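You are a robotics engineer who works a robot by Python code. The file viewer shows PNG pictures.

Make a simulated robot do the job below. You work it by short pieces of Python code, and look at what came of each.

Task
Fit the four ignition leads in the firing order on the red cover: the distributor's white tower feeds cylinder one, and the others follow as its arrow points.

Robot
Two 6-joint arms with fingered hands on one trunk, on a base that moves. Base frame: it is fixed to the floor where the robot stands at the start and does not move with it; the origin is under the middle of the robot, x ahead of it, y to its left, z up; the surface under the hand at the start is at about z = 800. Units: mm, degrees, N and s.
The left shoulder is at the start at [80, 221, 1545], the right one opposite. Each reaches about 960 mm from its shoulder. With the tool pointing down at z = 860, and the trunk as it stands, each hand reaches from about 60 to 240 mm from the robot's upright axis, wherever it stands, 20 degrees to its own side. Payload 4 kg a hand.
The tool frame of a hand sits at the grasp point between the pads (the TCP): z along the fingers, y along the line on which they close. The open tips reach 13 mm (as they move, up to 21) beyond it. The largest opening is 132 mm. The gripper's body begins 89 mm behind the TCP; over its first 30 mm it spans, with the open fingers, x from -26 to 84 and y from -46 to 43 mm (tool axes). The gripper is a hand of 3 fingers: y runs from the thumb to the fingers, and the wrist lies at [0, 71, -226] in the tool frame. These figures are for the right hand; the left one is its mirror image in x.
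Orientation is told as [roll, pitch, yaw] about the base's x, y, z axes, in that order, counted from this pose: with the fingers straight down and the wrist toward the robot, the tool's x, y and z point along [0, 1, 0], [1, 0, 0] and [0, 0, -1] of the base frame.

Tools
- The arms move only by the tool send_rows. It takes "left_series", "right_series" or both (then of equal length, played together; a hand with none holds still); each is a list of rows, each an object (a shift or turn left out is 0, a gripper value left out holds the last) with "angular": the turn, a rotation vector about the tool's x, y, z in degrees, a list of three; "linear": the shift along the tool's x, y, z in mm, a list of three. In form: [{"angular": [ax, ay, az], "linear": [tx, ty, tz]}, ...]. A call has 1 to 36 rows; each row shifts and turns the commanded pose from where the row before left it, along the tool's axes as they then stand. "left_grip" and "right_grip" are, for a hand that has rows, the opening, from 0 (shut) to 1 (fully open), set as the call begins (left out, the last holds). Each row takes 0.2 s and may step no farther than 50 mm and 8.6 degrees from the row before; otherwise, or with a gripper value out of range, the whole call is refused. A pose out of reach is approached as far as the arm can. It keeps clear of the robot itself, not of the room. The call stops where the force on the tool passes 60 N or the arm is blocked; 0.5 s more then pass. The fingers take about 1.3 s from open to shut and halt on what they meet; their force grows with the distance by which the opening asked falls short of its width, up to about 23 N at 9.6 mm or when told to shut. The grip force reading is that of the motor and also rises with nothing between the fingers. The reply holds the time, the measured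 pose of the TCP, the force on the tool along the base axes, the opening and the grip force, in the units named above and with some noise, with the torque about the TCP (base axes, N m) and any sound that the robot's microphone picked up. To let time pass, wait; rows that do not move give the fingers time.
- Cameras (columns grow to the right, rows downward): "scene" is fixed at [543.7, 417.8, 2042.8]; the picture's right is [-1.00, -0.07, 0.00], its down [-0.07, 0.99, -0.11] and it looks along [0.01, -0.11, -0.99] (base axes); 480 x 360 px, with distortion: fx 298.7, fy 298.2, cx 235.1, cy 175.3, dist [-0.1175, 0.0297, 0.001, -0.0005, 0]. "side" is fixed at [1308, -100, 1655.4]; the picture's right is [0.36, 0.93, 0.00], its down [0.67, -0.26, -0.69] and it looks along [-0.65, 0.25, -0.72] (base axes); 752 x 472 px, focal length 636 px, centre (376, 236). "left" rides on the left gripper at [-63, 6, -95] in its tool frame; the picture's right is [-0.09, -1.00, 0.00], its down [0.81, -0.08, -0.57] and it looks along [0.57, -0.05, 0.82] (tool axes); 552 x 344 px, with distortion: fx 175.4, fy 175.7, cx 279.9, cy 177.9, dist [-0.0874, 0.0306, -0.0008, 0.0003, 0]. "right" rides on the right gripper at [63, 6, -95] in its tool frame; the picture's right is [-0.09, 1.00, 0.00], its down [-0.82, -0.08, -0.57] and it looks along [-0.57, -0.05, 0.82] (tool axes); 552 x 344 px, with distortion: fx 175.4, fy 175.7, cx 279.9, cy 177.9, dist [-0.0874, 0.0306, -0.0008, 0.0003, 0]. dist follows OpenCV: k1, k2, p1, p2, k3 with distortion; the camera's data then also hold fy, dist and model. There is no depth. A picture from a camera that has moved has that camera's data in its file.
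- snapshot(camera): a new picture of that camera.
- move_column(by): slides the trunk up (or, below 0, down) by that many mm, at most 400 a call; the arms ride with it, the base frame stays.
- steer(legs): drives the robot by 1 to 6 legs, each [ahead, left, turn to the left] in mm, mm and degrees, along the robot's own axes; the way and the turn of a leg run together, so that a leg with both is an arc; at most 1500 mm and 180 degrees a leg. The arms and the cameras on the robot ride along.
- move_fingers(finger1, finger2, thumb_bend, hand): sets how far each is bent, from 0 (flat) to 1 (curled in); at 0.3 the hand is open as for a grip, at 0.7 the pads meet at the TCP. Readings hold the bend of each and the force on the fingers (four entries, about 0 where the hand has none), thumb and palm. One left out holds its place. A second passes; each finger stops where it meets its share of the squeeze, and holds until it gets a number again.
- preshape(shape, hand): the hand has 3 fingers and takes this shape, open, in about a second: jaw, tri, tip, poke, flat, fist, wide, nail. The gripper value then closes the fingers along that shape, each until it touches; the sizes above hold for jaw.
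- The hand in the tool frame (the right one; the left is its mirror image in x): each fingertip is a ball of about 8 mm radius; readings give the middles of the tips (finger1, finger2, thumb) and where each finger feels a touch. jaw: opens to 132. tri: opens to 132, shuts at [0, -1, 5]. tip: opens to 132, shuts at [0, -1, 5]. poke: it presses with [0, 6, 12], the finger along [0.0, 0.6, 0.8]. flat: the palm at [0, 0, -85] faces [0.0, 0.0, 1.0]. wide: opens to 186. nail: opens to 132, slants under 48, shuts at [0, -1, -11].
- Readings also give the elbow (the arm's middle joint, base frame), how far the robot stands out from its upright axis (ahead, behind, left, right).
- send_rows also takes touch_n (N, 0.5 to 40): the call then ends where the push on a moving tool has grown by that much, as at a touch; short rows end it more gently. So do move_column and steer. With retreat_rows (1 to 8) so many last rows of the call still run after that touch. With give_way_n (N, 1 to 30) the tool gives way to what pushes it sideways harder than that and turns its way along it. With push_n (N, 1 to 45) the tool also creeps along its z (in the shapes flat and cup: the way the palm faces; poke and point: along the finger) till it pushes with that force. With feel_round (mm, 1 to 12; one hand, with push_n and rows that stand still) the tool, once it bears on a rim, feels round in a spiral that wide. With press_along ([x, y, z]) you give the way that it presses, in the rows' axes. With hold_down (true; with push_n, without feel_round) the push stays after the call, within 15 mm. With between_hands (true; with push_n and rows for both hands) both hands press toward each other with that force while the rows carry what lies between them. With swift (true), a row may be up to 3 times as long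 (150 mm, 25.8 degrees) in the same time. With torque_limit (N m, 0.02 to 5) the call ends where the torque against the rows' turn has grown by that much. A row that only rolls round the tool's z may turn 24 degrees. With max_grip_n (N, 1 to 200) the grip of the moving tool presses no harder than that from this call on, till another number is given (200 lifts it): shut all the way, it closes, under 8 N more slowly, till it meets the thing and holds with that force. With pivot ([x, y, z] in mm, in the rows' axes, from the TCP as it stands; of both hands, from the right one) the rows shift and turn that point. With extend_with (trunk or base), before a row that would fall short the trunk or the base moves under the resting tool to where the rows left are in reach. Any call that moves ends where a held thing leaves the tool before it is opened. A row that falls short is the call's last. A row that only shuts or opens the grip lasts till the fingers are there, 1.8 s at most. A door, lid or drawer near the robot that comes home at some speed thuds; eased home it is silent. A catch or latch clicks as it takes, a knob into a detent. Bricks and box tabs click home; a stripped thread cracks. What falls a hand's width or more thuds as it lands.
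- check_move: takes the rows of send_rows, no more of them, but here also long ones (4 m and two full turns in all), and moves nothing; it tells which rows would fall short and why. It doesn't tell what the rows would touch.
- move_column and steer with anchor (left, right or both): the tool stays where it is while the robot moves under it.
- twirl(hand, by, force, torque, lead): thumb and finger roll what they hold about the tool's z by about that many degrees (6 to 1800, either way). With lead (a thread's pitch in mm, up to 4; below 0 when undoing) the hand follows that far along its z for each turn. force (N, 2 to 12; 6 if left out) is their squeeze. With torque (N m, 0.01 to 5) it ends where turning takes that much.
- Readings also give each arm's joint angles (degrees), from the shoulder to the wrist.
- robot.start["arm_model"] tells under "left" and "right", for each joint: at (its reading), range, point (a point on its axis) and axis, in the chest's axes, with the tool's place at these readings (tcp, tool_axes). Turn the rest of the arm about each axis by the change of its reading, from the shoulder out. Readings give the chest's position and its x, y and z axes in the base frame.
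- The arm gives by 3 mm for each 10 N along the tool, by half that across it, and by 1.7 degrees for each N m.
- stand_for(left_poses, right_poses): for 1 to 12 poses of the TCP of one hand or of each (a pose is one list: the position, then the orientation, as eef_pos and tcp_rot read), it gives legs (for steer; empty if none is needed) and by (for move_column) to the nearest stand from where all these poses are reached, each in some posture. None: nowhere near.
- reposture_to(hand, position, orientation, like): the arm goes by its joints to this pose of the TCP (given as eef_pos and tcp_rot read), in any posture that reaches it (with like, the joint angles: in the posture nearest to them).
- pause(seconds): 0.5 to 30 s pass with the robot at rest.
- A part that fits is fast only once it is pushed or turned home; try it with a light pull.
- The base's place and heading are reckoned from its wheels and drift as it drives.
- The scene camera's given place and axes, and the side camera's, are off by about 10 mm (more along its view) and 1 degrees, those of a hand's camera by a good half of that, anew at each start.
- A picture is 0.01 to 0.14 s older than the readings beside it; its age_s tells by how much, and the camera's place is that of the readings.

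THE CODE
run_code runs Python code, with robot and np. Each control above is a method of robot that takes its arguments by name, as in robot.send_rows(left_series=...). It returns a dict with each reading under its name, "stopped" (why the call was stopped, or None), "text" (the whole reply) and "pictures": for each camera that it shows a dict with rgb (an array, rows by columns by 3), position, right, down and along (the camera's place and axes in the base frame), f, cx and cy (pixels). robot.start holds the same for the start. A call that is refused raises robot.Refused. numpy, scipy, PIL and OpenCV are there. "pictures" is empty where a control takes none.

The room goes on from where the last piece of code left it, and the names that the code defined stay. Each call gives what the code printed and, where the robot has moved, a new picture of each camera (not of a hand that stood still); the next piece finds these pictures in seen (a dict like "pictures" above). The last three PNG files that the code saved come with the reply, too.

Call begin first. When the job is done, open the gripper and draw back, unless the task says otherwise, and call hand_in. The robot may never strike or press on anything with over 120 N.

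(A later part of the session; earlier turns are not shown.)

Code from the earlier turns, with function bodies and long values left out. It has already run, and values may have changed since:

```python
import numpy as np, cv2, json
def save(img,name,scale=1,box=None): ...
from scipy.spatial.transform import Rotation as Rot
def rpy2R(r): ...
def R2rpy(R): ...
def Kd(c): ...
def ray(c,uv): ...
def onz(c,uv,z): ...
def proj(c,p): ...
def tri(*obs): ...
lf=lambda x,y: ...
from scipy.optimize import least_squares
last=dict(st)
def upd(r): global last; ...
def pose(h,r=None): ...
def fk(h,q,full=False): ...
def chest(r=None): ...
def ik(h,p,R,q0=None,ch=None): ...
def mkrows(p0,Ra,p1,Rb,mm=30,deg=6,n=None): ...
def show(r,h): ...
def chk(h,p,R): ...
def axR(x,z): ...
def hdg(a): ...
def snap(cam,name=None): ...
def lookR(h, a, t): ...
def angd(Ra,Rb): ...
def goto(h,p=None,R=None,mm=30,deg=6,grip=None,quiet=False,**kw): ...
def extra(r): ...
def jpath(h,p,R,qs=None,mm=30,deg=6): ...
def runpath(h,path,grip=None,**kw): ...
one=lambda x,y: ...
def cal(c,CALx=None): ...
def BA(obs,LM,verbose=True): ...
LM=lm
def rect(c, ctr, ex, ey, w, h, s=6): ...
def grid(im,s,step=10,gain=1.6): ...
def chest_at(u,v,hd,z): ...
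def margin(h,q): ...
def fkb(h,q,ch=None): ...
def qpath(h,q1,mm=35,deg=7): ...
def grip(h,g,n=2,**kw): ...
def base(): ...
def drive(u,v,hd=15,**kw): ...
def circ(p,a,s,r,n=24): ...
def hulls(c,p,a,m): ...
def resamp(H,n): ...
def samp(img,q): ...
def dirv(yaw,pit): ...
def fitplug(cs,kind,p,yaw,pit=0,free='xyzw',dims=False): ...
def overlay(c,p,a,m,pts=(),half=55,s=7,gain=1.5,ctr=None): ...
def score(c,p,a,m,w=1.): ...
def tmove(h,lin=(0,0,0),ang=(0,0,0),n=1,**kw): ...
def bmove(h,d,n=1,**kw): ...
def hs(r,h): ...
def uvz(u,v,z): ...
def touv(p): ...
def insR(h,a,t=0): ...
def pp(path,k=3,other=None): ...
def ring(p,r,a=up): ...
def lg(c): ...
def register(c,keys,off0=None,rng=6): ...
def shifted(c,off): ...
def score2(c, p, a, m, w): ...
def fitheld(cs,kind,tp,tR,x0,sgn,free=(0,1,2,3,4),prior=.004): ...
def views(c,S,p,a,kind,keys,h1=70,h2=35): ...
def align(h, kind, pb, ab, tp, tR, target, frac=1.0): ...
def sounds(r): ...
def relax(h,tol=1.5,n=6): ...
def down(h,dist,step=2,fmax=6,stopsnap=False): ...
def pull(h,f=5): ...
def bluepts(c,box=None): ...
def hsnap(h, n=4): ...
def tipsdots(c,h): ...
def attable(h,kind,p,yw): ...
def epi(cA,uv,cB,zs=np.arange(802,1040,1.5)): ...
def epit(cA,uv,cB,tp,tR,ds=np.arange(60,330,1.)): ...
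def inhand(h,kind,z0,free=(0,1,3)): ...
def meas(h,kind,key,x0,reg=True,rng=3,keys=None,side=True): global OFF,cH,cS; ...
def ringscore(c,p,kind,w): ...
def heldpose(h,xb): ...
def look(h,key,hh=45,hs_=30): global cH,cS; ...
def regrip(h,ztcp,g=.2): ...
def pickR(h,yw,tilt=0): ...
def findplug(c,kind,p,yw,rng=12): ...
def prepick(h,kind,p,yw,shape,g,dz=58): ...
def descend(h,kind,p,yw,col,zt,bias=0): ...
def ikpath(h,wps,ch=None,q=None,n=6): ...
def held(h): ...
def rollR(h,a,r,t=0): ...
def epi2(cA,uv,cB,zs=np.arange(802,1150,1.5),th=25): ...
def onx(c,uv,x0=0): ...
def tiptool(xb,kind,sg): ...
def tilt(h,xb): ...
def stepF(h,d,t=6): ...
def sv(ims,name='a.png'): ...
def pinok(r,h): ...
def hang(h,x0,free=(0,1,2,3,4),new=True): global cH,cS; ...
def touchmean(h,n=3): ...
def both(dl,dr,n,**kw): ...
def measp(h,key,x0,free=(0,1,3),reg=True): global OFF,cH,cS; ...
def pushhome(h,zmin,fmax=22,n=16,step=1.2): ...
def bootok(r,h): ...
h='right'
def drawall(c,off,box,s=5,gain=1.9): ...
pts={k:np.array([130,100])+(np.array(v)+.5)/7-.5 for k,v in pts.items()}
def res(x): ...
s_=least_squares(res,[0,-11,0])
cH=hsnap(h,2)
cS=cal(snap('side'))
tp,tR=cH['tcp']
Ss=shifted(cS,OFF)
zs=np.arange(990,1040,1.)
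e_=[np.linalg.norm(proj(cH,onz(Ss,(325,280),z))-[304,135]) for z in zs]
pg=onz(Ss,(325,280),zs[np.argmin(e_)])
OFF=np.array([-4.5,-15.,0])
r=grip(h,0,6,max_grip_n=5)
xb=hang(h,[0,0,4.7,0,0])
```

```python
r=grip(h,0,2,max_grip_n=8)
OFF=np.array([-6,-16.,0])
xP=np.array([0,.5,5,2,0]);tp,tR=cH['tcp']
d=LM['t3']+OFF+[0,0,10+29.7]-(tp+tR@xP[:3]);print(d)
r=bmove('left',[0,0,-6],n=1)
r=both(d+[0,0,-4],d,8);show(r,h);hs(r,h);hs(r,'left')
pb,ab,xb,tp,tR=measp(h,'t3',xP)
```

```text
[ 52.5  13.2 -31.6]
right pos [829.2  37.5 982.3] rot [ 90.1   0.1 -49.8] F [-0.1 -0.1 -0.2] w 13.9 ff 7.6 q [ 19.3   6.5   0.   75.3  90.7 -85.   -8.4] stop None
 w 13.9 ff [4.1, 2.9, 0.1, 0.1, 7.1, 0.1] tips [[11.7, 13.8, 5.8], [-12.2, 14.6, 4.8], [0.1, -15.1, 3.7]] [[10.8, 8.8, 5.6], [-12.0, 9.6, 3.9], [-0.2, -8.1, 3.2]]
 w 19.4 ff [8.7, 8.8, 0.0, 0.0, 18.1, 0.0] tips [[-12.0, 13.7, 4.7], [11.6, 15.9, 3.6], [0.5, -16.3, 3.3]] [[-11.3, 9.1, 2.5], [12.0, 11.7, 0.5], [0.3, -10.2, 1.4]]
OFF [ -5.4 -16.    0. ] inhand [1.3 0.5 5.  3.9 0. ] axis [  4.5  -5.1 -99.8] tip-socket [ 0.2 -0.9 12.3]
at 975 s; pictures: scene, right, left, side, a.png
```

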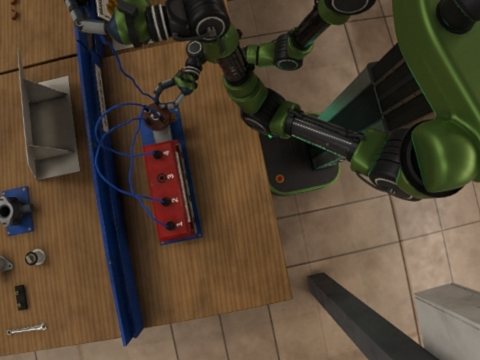

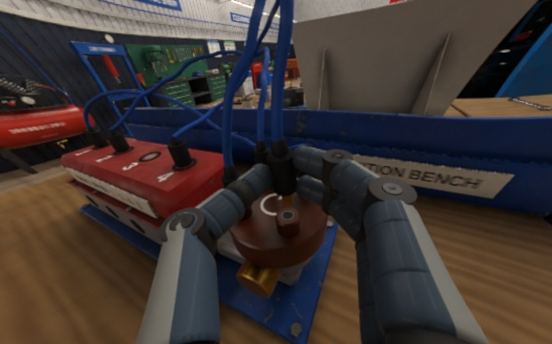

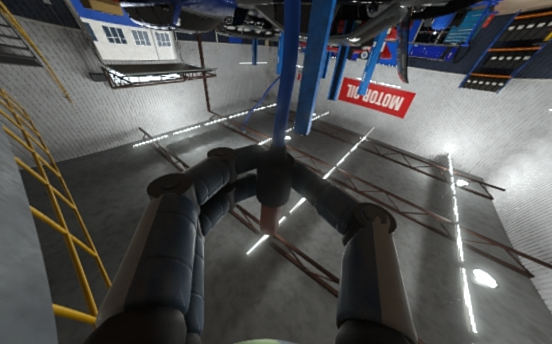

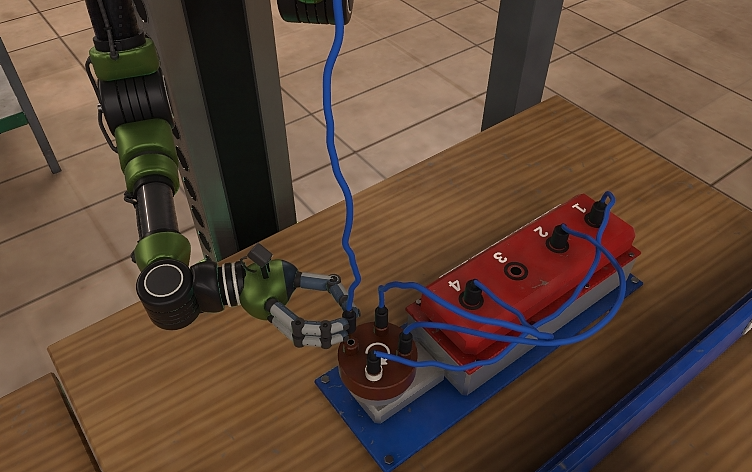

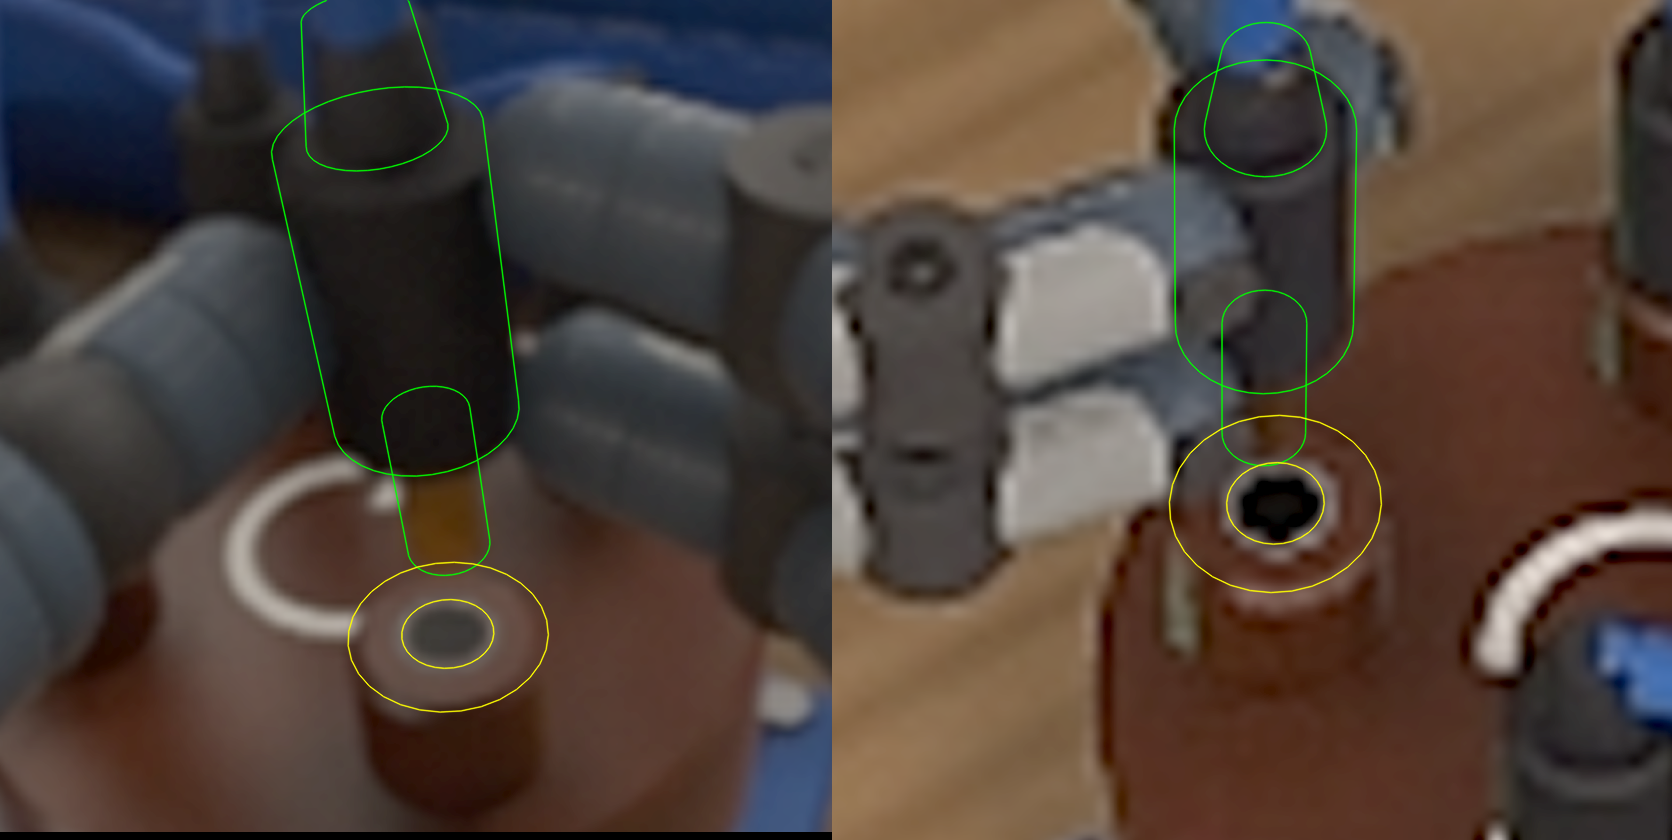

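```python
pt_,Rt_=align(h,'pin',pb,ab,tp,tR,LM['t3']+OFF+[0,0,4]+hdg(40)*.7,frac=.75)
r=bmove('left',[0,0,-12],n=1)
r=goto(h,pt_,Rt_,mm=4,deg=1.5,touch_n=3)
pb,ab,xb,tp,tR=measp(h,'t3',xb,reg=False)
sv(views(cH,cS,pb,ab,'pin',['t3'],52,30),'b.png')
e_=pb+ab*29.7-LM['t3']-OFF-hdg(40)*.7
r=both([0,0,-6],[-e_[0]*.7,-e_[1]*.7,-1],1)
r=down(h,10.5,step=1.5,fmax=2.5);hs(r,h)
look(h,'t3',42,30)
```

```text
right pos [833.4  35.8 975.2] rot [ 90.2   3.3 -50. ] F [-0.8 -0.3 -0.3] w 13.9 ff 7.8 q [ 19.3   7.6   0.   71.6  93.1 -85.4  -9. ] stop None
OFF [ -5.4 -16.    0. ] inhand [1.7 0.4 5.  3.6 0. ] axis [   0.6   -0.2 -100. ] tip-socket [ 3.2 -0.7  4.5]
[832.   36.8 972.5] [-0.1 -0.1 -0.2] [-0.02, 0.01, -0.03] 13.9 [4.1, 3.0, 0.1, 0.0, 7.1, 0.0] []
[831.3  37.4 971.2] [-0.5 -0.5  0.4] [-0.01, 0.02, -0.03] 13.9 [3.9, 2.9, 0.0, 0.1, 7.0, 0.0] []
[831.2  37.5 969. ] [-0.7 -0.3 -0.1] [-0.04, -0.01, 0.0] 13.9 [4.0, 3.0, 0.1, 0.0, 7.0, 0.0] []
[831.3  37.5 968. ] [ 0.5 -0.1  0. ] [-0.03, 0.04, -0.01] 13.9 [4.0, 3.6, 0.0, 0.2, 6.8, 0.0] []
[831.5  37.6 967.6] [ 0.8 -0.4  0. ] [-0.05, -0.04, 0.02] 13.9 [4.0, 3.8, 0.1, 0.0, 6.7, 0.1] []
[831.4  39.2 965.8] [ 0.3 -2.1  2.7] [-0.06, -0.05, -0.01] 13.9 [4.1, 4.4, 0.0, 0.1, 6.5, 0.0] []
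 w 13.9 ff [4.1, 4.4, 0.0, 0.1, 6.5, 0.0] tips [[11.7, 13.8, 5.8], [-11.7, 14.9, 5.0], [0.0, -13.9, 4.9]] [[11.1, 7.9, 4.3], [-12.2, 9.7, 5.2], [1.2, -8.3, 4.7]]
tcp [831.9  38.  965.8] above 23.66176116048689
at 982 s; pictures: scene, right, left, side, b.png, a.png
```

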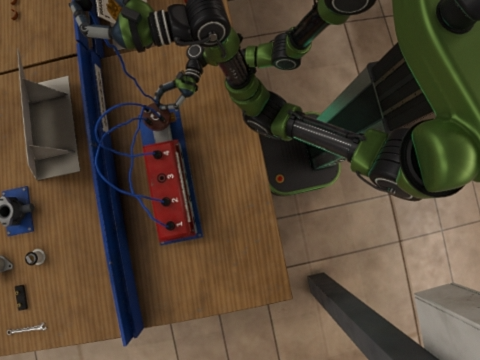

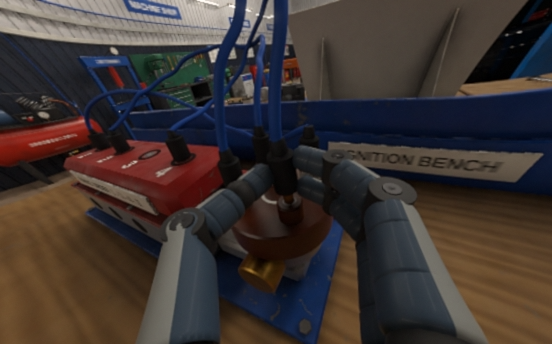

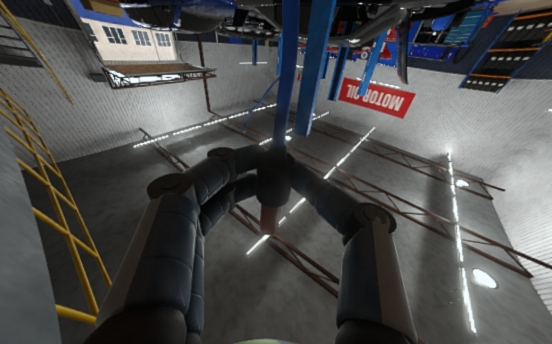

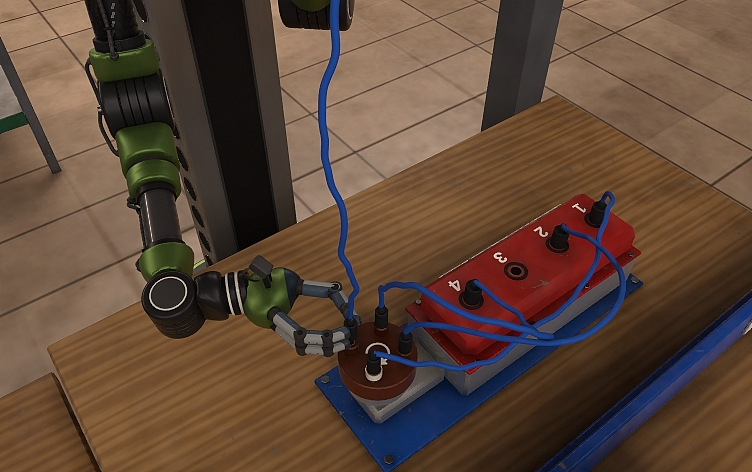

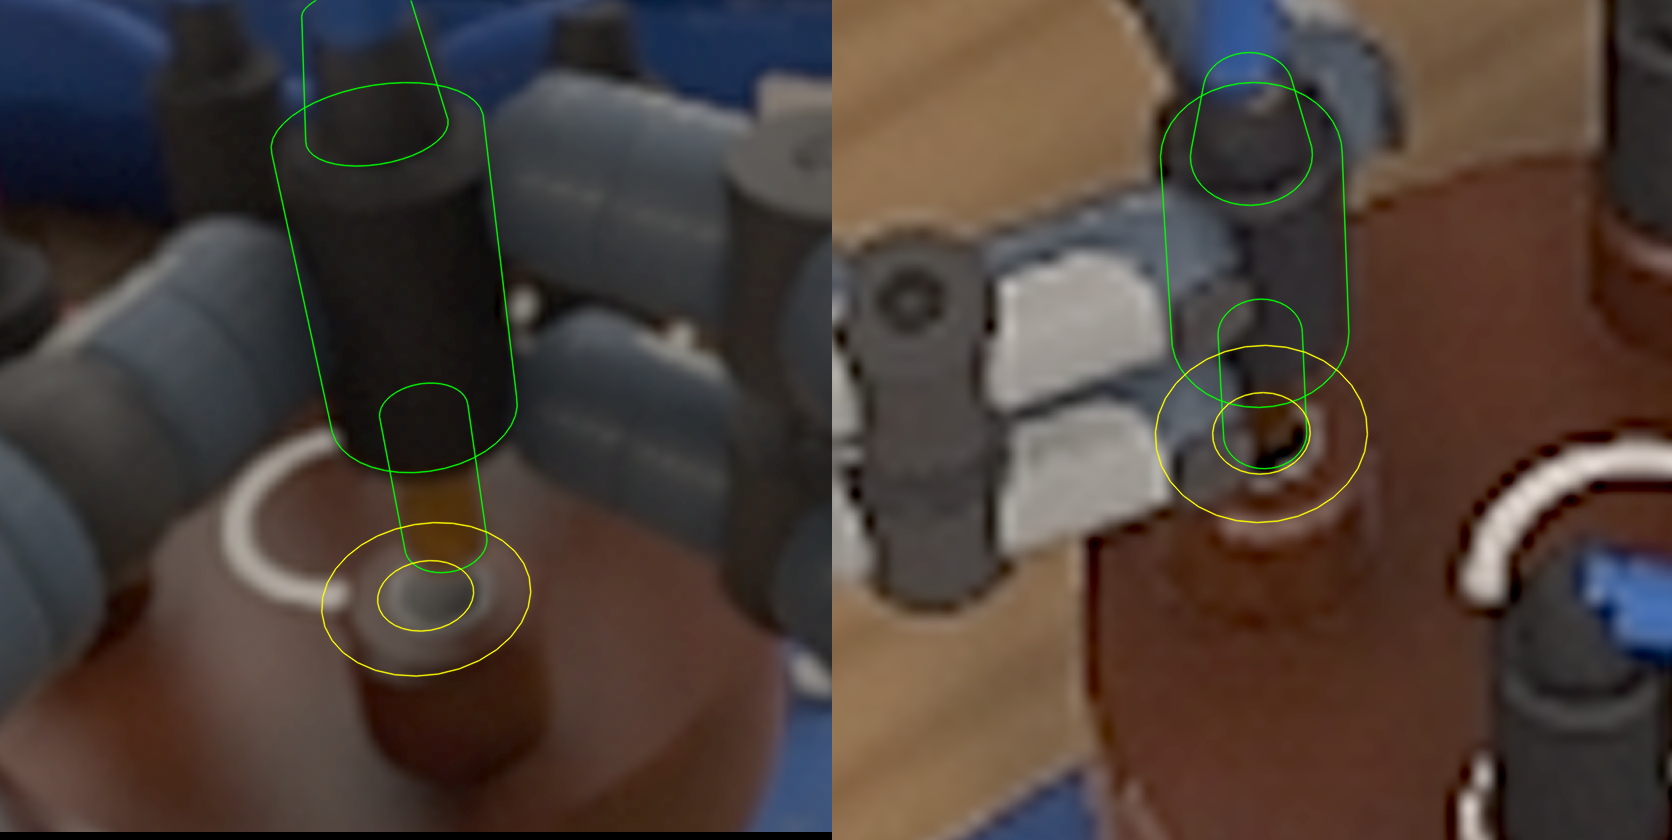

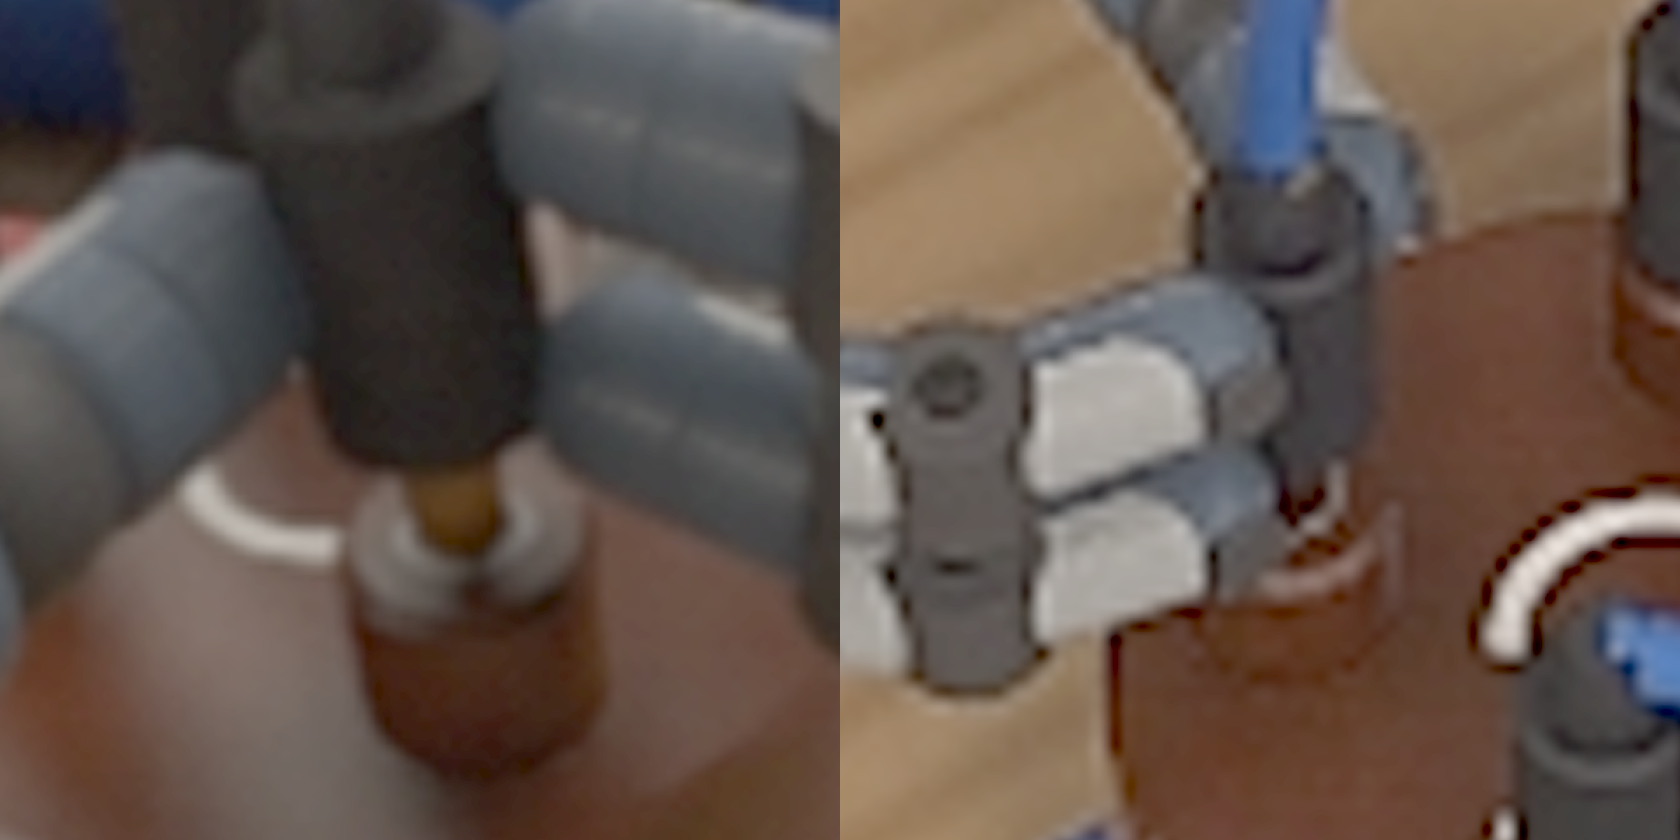

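```python
r=both([0,0,-6],[.3,-.8,0],1)
r=grip(h,0,2,max_grip_n=200);hs(r,h)
ok=pushhome(h,960.3,fmax=19,n=12,step=1.3);print(ok)
hs(last,h)
look(h,'t3',42,30)
```

```text
w 13.7 ff [10.7, 10.4, 0.0, 0.0, 20.1, 0.0] tips [[11.7, 13.8, 5.8], [-10.9, 14.8, 3.4], [-0.1, -13.4, 3.7]] [[11.6, 8.5, 4.8], [-11.7, 10.1, 4.1], [-0.1, -7.8, 3.2]]
[830.8  37.6 966.1] [ 2.  -0.7  4.1] [-0.01, -0.05, -0.01] 13.8 [11.0, 10.9, 0.0, 0.0, 20.2, 0.1] []
[830.7  37.4 965.9] [ 2.2 -0.4  4.6] [0.04, -0.08, -0.02] 13.8 [11.1, 10.6, 0.0, 0.0, 20.5, 0.0] []
[832.1  37.  963.5] [ 0.5 -0.4  3.1] [0.03, -0.06, 0.01] 13.8 [11.1, 10.3, 0.0, 0.0, 20.7, 0.0] []
[831.3  37.5 961. ] [ 2.  -0.7  4.4] [0.03, -0.05, -0.01] 13.8 [11.1, 11.0, 0.1, 0.0, 20.2, 0.0] []
[831.3  37.6 960.6] [ 1.  -1.   4.7] [-0.04, -0.08, -0.01] 13.8 [11.2, 11.2, 0.0, 0.0, 20.2, 0.0] []
[831.1  38.2 960.6] [ 2.3 -0.3  6.5] [0.01, -0.05, 0.01] 13.8 [11.1, 10.4, 0.0, 0.0, 20.4, 0.0] []
[830.7  37.5 960.3] [ 1.3 -0.2  8.6] [0.0, -0.1, -0.03] 13.8 [11.3, 10.6, 0.0, 0.0, 20.4, 0.0] []
[831.1  37.3 959.9] [-0.2 -0.7  9.3] [0.05, -0.04, 0.01] 13.8 [11.2, 10.2, 0.1, 0.0, 21.7, 0.0] []
False
 w 13.8 ff [11.2, 10.2, 0.1, 0.0, 21.7, 0.0] tips [[11.7, 13.8, 5.8], [-10.9, 14.8, 3.4], [-0.1, -13.4, 3.7]] [[11.4, 9.5, 5.4], [-11.9, 10.1, 4.3], [0.0, -6.7, 3.9]]
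tcp [831.8  37.3 959. ] above 16.88848216540623
at 988 s; pictures: scene, right, left, side, a.png
```

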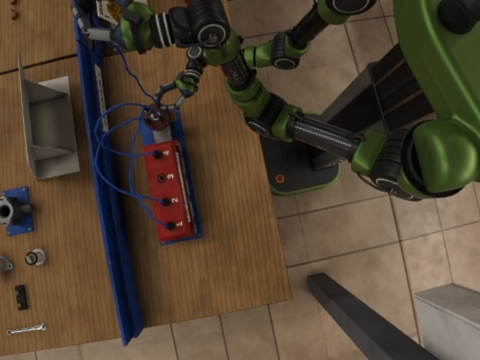

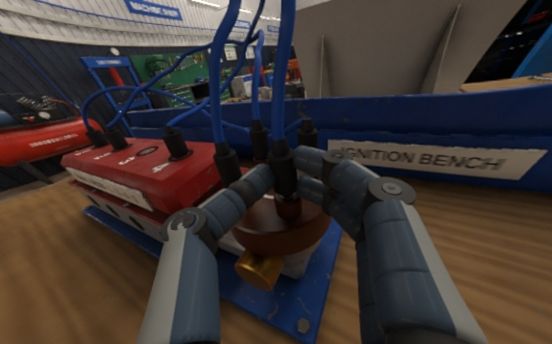

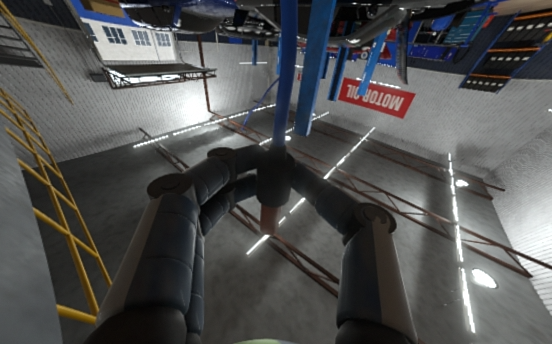

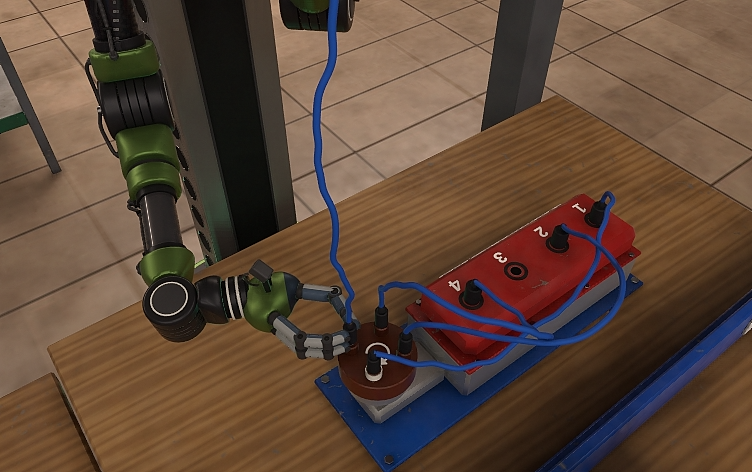

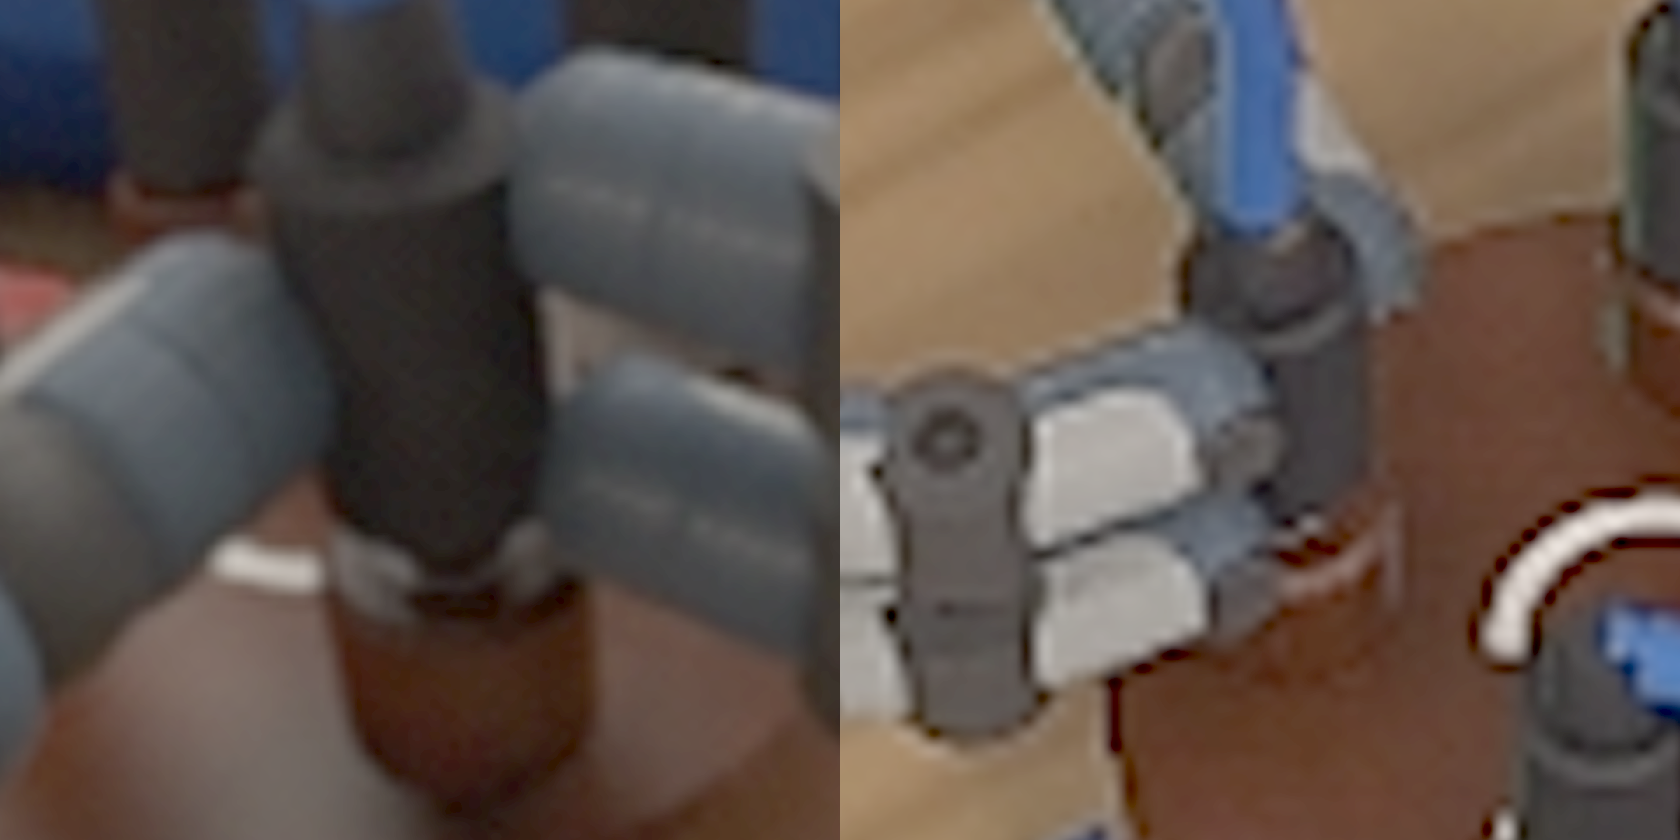

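```python
r=regrip(h,LM['t3'][2]+22.3,g=.18)
ok=pushhome(h,956);print(ok)
hs(last,h);hs(last,'left')
look(h,'t3',42,30)
```

```text
right pos [832.8  37.9 963.3] rot [ 90.3   3.3 -49.9] F [ 1.  -1.9  0.4] w 12.6 ff 22.8 q [ 19.1   7.9   0.   69.4  93.3 -85.3 -10.8] stop None
 w 12.6 ff [10.1, 12.0, 0.0, 0.0, 20.8, 0.0] tips [[12.5, 13.4, 4.9], [-11.7, 13.5, 5.1], [-0.4, -14.9, 2.0]] [[11.0, 7.6, 4.7], [-12.2, 9.4, 4.4], [0.3, -7.8, 3.8]]
[833.   38.  963.1] [ 0.7 -1.3  2. ] [-0.02, -0.02, -0.01] 12.7 [10.3, 11.9, 0.1, 0.1, 21.1, 0.0] []
[833.1  38.  963. ] [-1.  -0.8  3.2] [0.01, 0.03, 0.01] 12.7 [10.4, 11.7, 0.0, 0.0, 21.3, 0.0] []
[832.3  37.5 963.5] [ 0.8 -0.4  4.6] [-0.03, -0.02, 0.0] 12.7 [10.5, 11.9, 0.1, 0.1, 21.7, 0.1] []
[832.   39.  962.7] [ 0.8 -1.1  5.9] [0.01, 0.0, 0.01] 12.7 [10.4, 11.8, 0.0, 0.0, 21.8, 0.1] []
[833.   38.4 961.8] [0.1 0.1 7.8] [0.02, -0.02, 0.0] 13.0 [11.3, 11.3, 0.1, 0.0, 22.8, 0.0] []
[833.1  37.6 962.4] [-1.6  0.  10.5] [0.04, 0.02, 0.06] 13.1 [11.3, 11.1, 0.1, 0.0, 23.3, 0.0] []
[833.1  37.6 962.3] [-0.5  0.1 10.5] [0.01, 0.02, -0.03] 13.1 [11.2, 11.1, 0.1, 0.0, 23.4, 0.0] []
[834.2  37.7 960.6] [-2.  -0.1 12.5] [0.0, -0.06, 0.03] 13.1 [11.4, 11.3, 0.1, 0.0, 23.7, 0.0] []
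[834.2  37.7 960.5] [-2.2 -0.8 12.5] [0.01, -0.02, 0.01] 13.1 [11.3, 11.3, 0.0, 0.1, 23.9, 0.0] []
[833.8  36.7 960.4] [-2.5 -0.4 14.9] [0.09, -0.03, 0.0] 13.1 [11.4, 11.2, 0.1, 0.0, 23.9, 0.1] []
[832.8  37.3 958.2] [-3.  -0.8 11.9] [0.03, -0.01, -0.02] 13.1 [11.2, 11.4, 0.0, 0.0, 23.9, 0.1] ['heard: snap']
True
 w 13.1 ff [11.2, 11.4, 0.0, 0.0, 23.9, 0.1] tips [[12.5, 13.4, 4.9], [-11.7, 13.5, 5.1], [-0.4, -14.9, 2.0]] [[11.2, 7.5, 4.3], [-11.3, 9.8, 4.7], [0.0, -7.5, 4.4]]
 w 19.3 ff [8.6, 8.9, 0.1, 0.0, 18.0, 0.0] tips [[-12.0, 13.7, 4.7], [11.6, 15.9, 3.6], [-0.3, -15.0, 2.5]] [[-11.3, 9.3, 2.1], [11.6, 11.3, 0.9], [0.2, -9.4, 1.0]]
tcp [833.3  36.8 957.4] above 15.305104816702965
at 1007 s; pictures: scene, side, a.png
```

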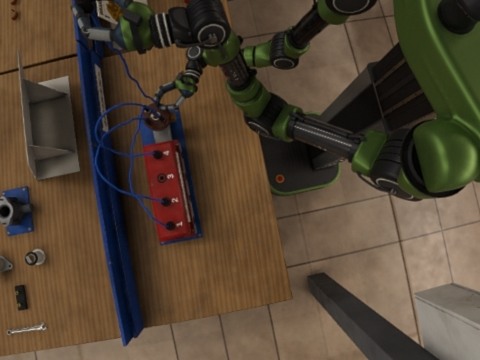

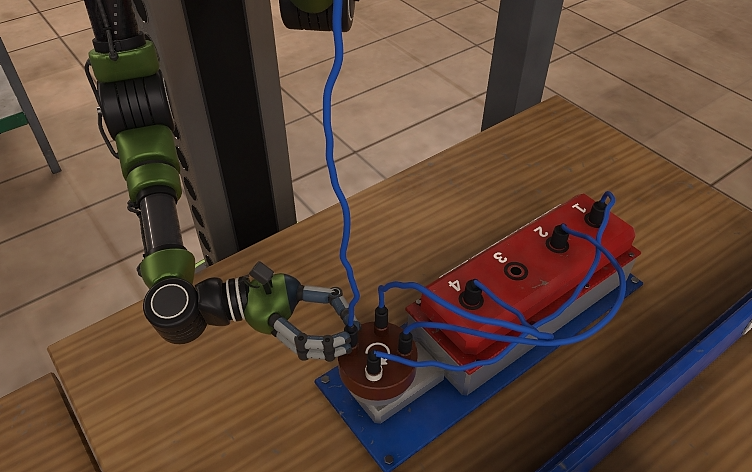

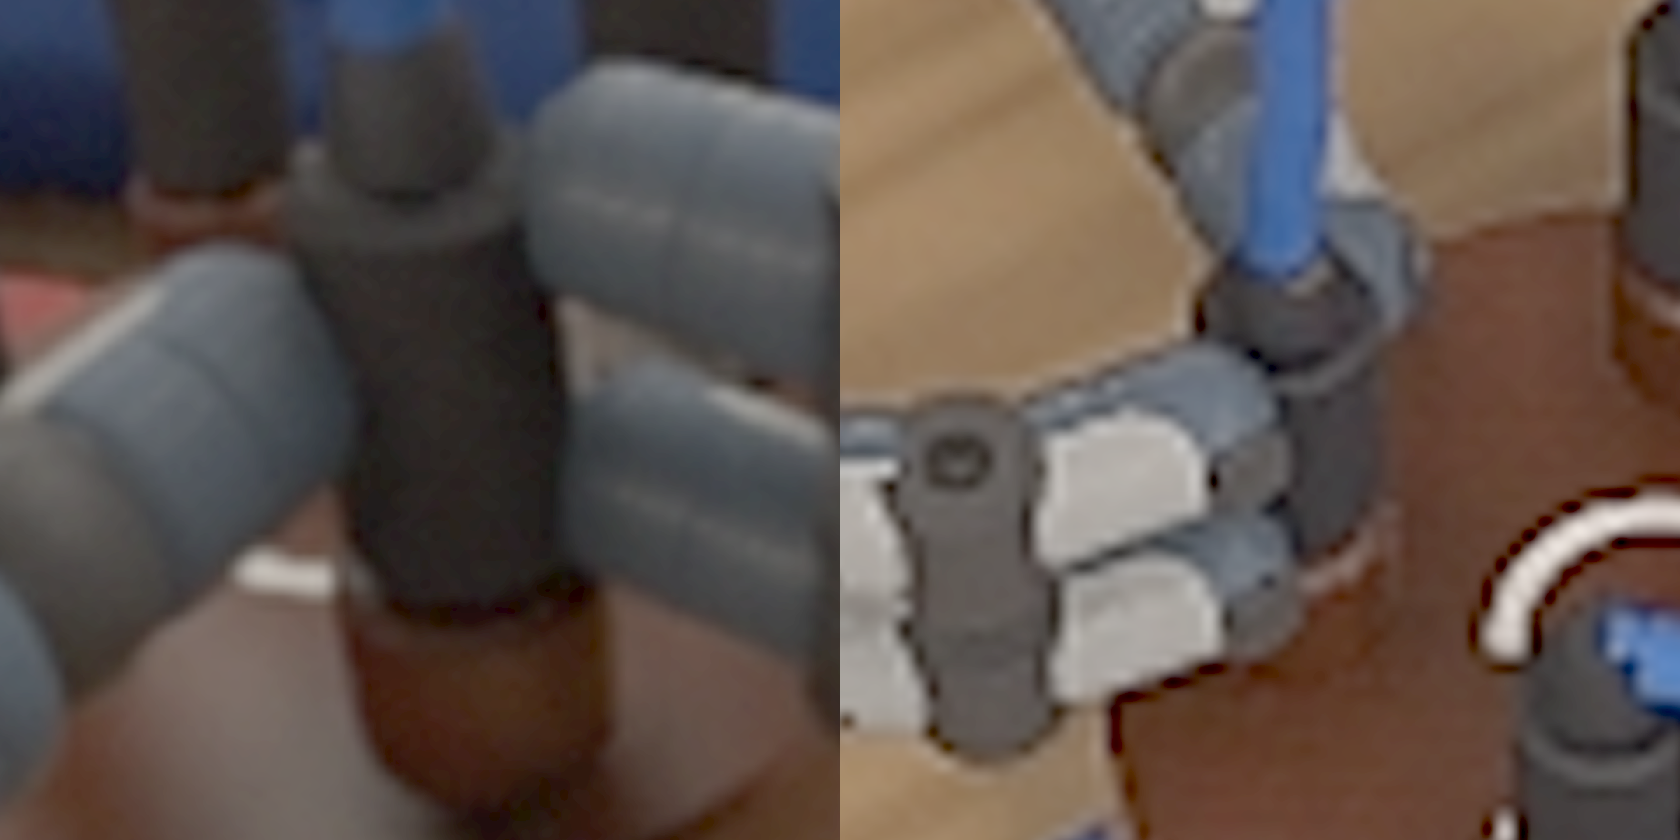

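```python
r=down(h,3,step=1,fmax=16)
r=relax(h);r=pull(h,4);r=relax(h)
r=grip(h,.22,4)
r=bmove(h,[0,0,10],n=2)
r=tmove(h,[0,0,-50],n=5,touch_n=5);show(r,h)
r=bmove(h,[0,0,15],n=2)
look(h,'t3',42,30);hs(last,'left')
r=goto('right',uvz(690,-240,1030),insR('right',30,0),mm=20)
path=qpath('right',[15,-20,0,135,0,-80,0]);pp(path,4)
r=runpath('right',path)
h='left'
print(touv(pose(h)[0]))
ch=chest_at(190,-120,14.6,1440)
q,e=ik(h,pose(h)[0],pose(h)[1],None,ch);print(q,e,margin(h,q))
WL=[pose(h),(uvz(880,-50,1490),rollR(h,-5,-58,-3)),(uvz(905,80,1370),rollR(h,8,-15,0)),(uvz(905,150,1220),rollR(h,14,38,0)),(uvz(880,130,1100),rollR(h,14,78,0)),(LM['c3']+[0,0,90],insR(h,14,0)),(LM['c3']+[0,0,20],insR(h,14,0))]
ikpath(h,WL,ch=ch,q=q)
```

```text
[832.8  37.4 957.7] [-1.5  0.1 11.8] [0.02, -0.04, 0.01] 13.1 [11.3, 11.4, 0.1, 0.0, 23.8, 0.0] []
[833.   37.8 955.6] [-1.8 -0.6 15. ] [0.03, 0.01, 0.03] 13.4 [11.2, 11.4, 0.0, 0.1, 24.0, 0.0] []
[833.   37.8 955.5] [-2.2 -0.8 15.4] [0.07, -0.03, 0.02] 13.4 [11.3, 11.3, 0.0, 0.0, 24.4, 0.0] []
pull [832.7  37.6 958. ] [ 0.6 -0.6 -1.6] ['left_mean force: [-0.24, 0.08, -0.15]', 'right_mean force: [1.43, -0.5, -1.14]']
pull [832.7  37.7 958.1] [ 1.9 -0.2 -1.7] ['left_mean force: [0.47, 0.04, -0.4]', 'right_mean force: [1.4, -0.49, -1.67]']
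pull [832.   38.3 957.5] [ 1.8 -0.5 -5.3] ['left_mean force: [-0.46, 0.1, 0.15]', 'right_mean force: [1.93, -0.55, -5.42]']
right pos [794.8   4.9 967.9] rot [ 90.1   3.1 -49.8] F [0.3 0.  0.1] w 30.9 ff 0.2 q [ 24.4   2.4   0.   76.7  92.1 -90.4  -8.8] stop None
tcp [794.4   4.2 983.4] above 41.300986032934475
 w 19.3 ff [8.6, 8.9, 0.0, 0.1, 18.0, 0.0] tips [[-12.0, 13.7, 4.7], [11.6, 15.9, 3.6], [-0.3, -15.0, 2.5]] [[-10.7, 8.5, 1.9], [12.1, 10.6, 1.5], [0.3, -9.5, 1.7]]
right pos [ 727.9  -52.5 1028.4] rot [ 90.2  -0.1 -60. ] F [ 0.2 -0.9  0.2] w 30.9 ff 0.0 q [ 34.  -13.2   0.  103.3  90.  -89.5  -0.1] stop None
  uvz [ 689.5 -239.1 1028.4] x [ -0.4  -0.  100. ] z [86.6 50.   0.3] 
  uvz [ 686.8 -224.7  993.9] x [-0.7 45.3 89.1] z [ 85.7  46.1 -22.8] 
  uvz [ 679.2 -250.4  989.4] x [-3.8 81.2 58.2] z [ 89.   29.3 -35. ] 
  uvz [ 668.1 -297.5 1030.7] x [-2.2 98.7 16.1] z [ 94.8   7.2 -31.2] 
  uvz [ 662.  -315.5 1057.7] x [  0.8 100.    0.2] z [ 96.6  -0.7 -25.8] 
right pos [ 721.8 -132.  1059.6] rot [  1.  -74.7  -1.2] F [ 0.4 -0.3 -0.5] w 30.9 ff 0.1 q [ 15.7 -20.3   0.  135.6   0.7 -80.5  -0.7] stop None
[ 820.5 -176.6 1553.3]
[-29.7  45.3   0.  126.7 -31.4 -80.5 -83.1] 2.0876152140949334e-13 20.268297610687
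[ 880.  -50. 1490.] [-18.8  42.4   0.  124.8 -32.5 -97.  -55.4] margin 18 err 0.0 dq 5
[ 905.   80. 1370.] [  -1.2   31.6    0.   124.    -5.5 -104.3  -16.3] margin 11 err 0.0 dq 7
[ 905.  150. 1220.] [ 13.8  14.1   0.  115.3  35.6 -80.1  14.2] margin 13 err 0.0 dq 7
[ 880.  130. 1100.] [ 15.5   2.2   0.  101.8  71.8 -59.2  12.4] margin 33 err 0.0 dq 7
[ 865.3  104.5 1025.9] [ 12.5  -1.    0.   90.5  90.2 -53.1  -0.3] margin 47 err 0.0 dq 3
[865.3 104.5 955.9] [ 12.5   1.5   0.   75.8  99.2 -54.1 -15.5] margin 59 err 0.0 dq 3
at 1030 s; pictures: scene, right, side, a.png
```

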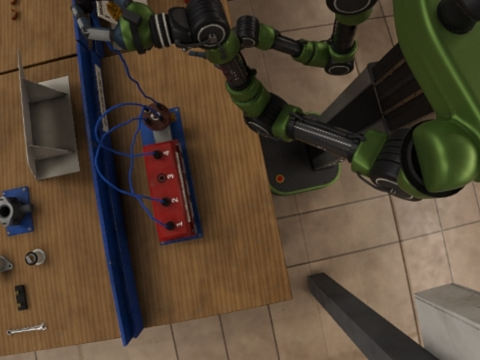

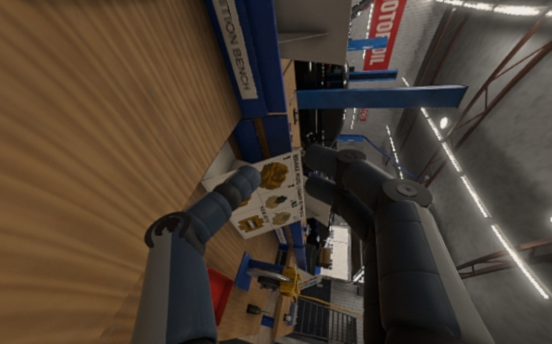

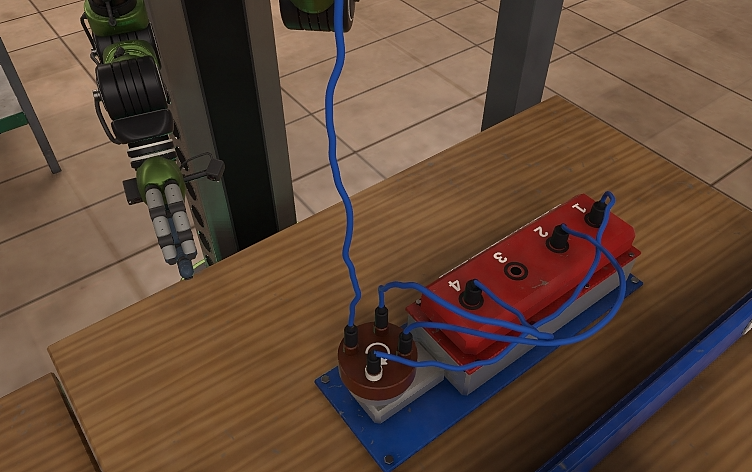

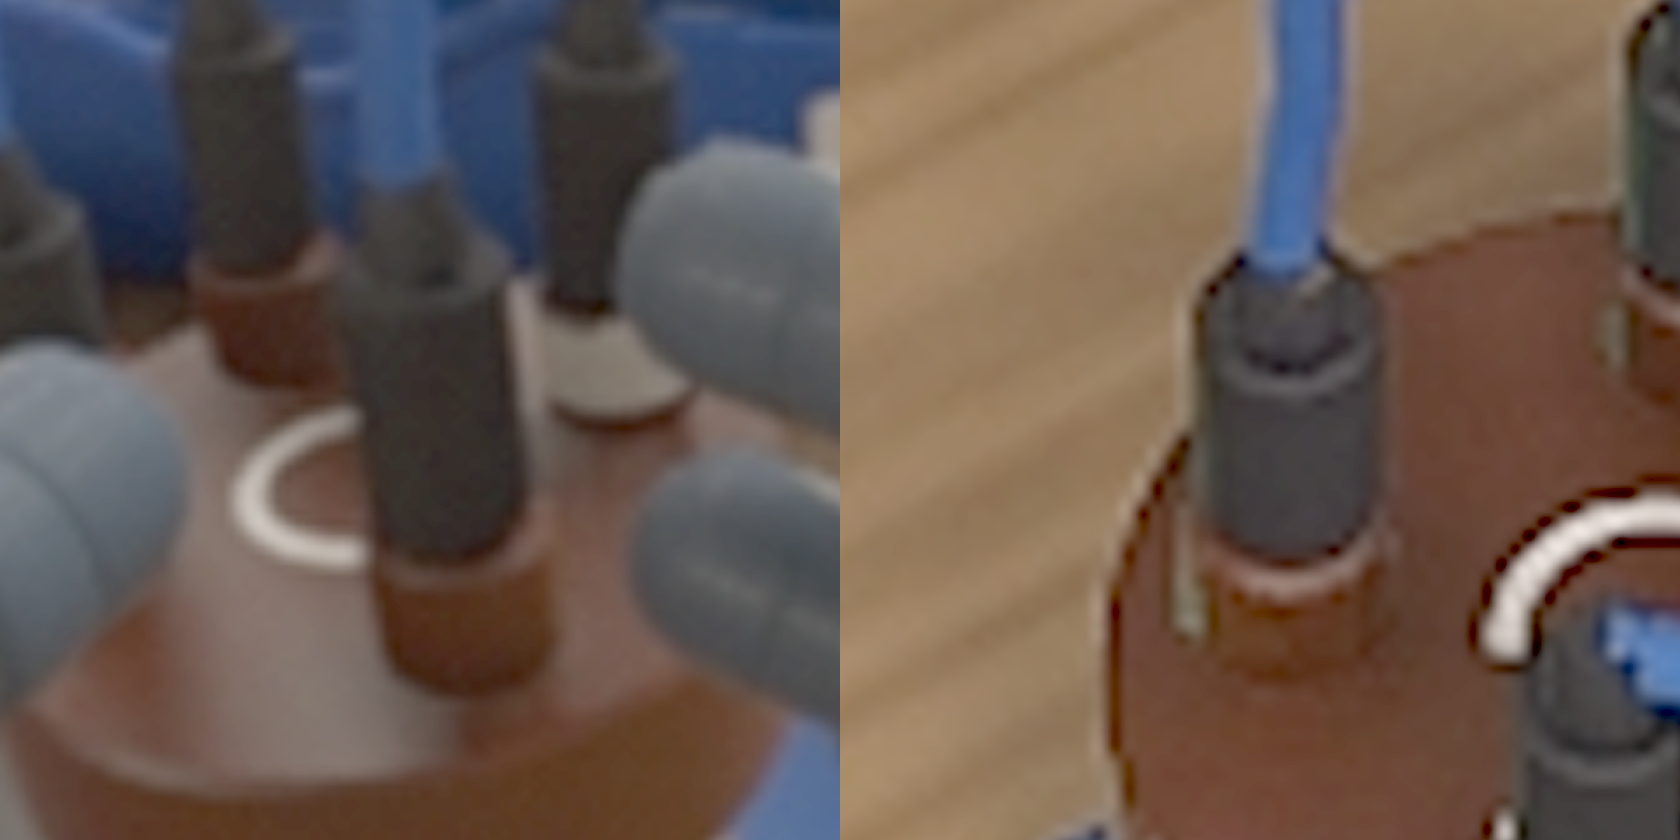

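```python
ikpath(h,WL[:2])
r=goto(h,*WL[1],mm=10,deg=4);hs(r,h);assert bootok(r,h) and not r['miss']
r=drive(190,-120,hd=base()[2],anchor='left');hs(r,h);print(touv(pose(h)[0]))
assert bootok(r,h)
r=goto(h,*WL[2],mm=14,deg=4);hs(r,h)
```

```text
[ 880.  -50. 1490.] [-33.6  48.4   0.  107.2 -45.9 -91.  -44.4] margin 24 err 0.0 dq 5
left pos [ 861.9  178.  1488.3] rot [ 93.5 -31.7 -96.5] F [-0.4  0.7 -0.4] w 19.7 ff 22.6 q [-34.4  48.1   0.  108.1 -47.1 -91.4 -44.7] stop None
 w 19.7 ff [8.5, 8.9, 0.0, 0.0, 17.8, 0.0] tips [[-12.0, 13.7, 4.7], [11.6, 15.9, 3.6], [-0.3, -15.0, 2.5]] [[-11.4, 9.1, 1.6], [11.8, 10.6, 1.2], [0.2, -9.4, 0.3]]
base [213.1 -65.6  14.7] uv 189 -119 None ['left_touch: [[-10.9, 9.5, 1.4], [13.0, 10.9, 0.9], [-0.3, -9.5, 1.5]]']
 w 19.7 ff [8.4, 8.7, 0.1, 0.1, 17.8, 0.0] tips [[-12.0, 13.7, 4.7], [11.6, 15.9, 3.6], [-0.3, -15.0, 2.5]] [[-10.9, 9.5, 1.4], [13.0, 10.9, 0.9], [-0.3, -9.5, 1.5]]
[ 878.8  -50.  1489.1]
left pos [ 853.   312.5 1370. ] rot [ 90.6 -74.9 -82.8] F [ 0.   0.4 -0.3] w 19.4 ff 23.4 q [  -0.6   32.     0.   123.8   -5.  -104.1  -16.7] stop None
 w 19.4 ff [8.2, 8.7, 0.0, 0.1, 17.8, 0.1] tips [[-12.0, 13.7, 4.7], [11.7, 15.2, 3.8], [-0.3, -15.0, 2.5]] [[-11.3, 8.9, 1.6], [11.6, 10.1, 1.1], [-0.1, -10.1, -0.2]]
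at 1041 s; pictures: scene, right, left, side
```

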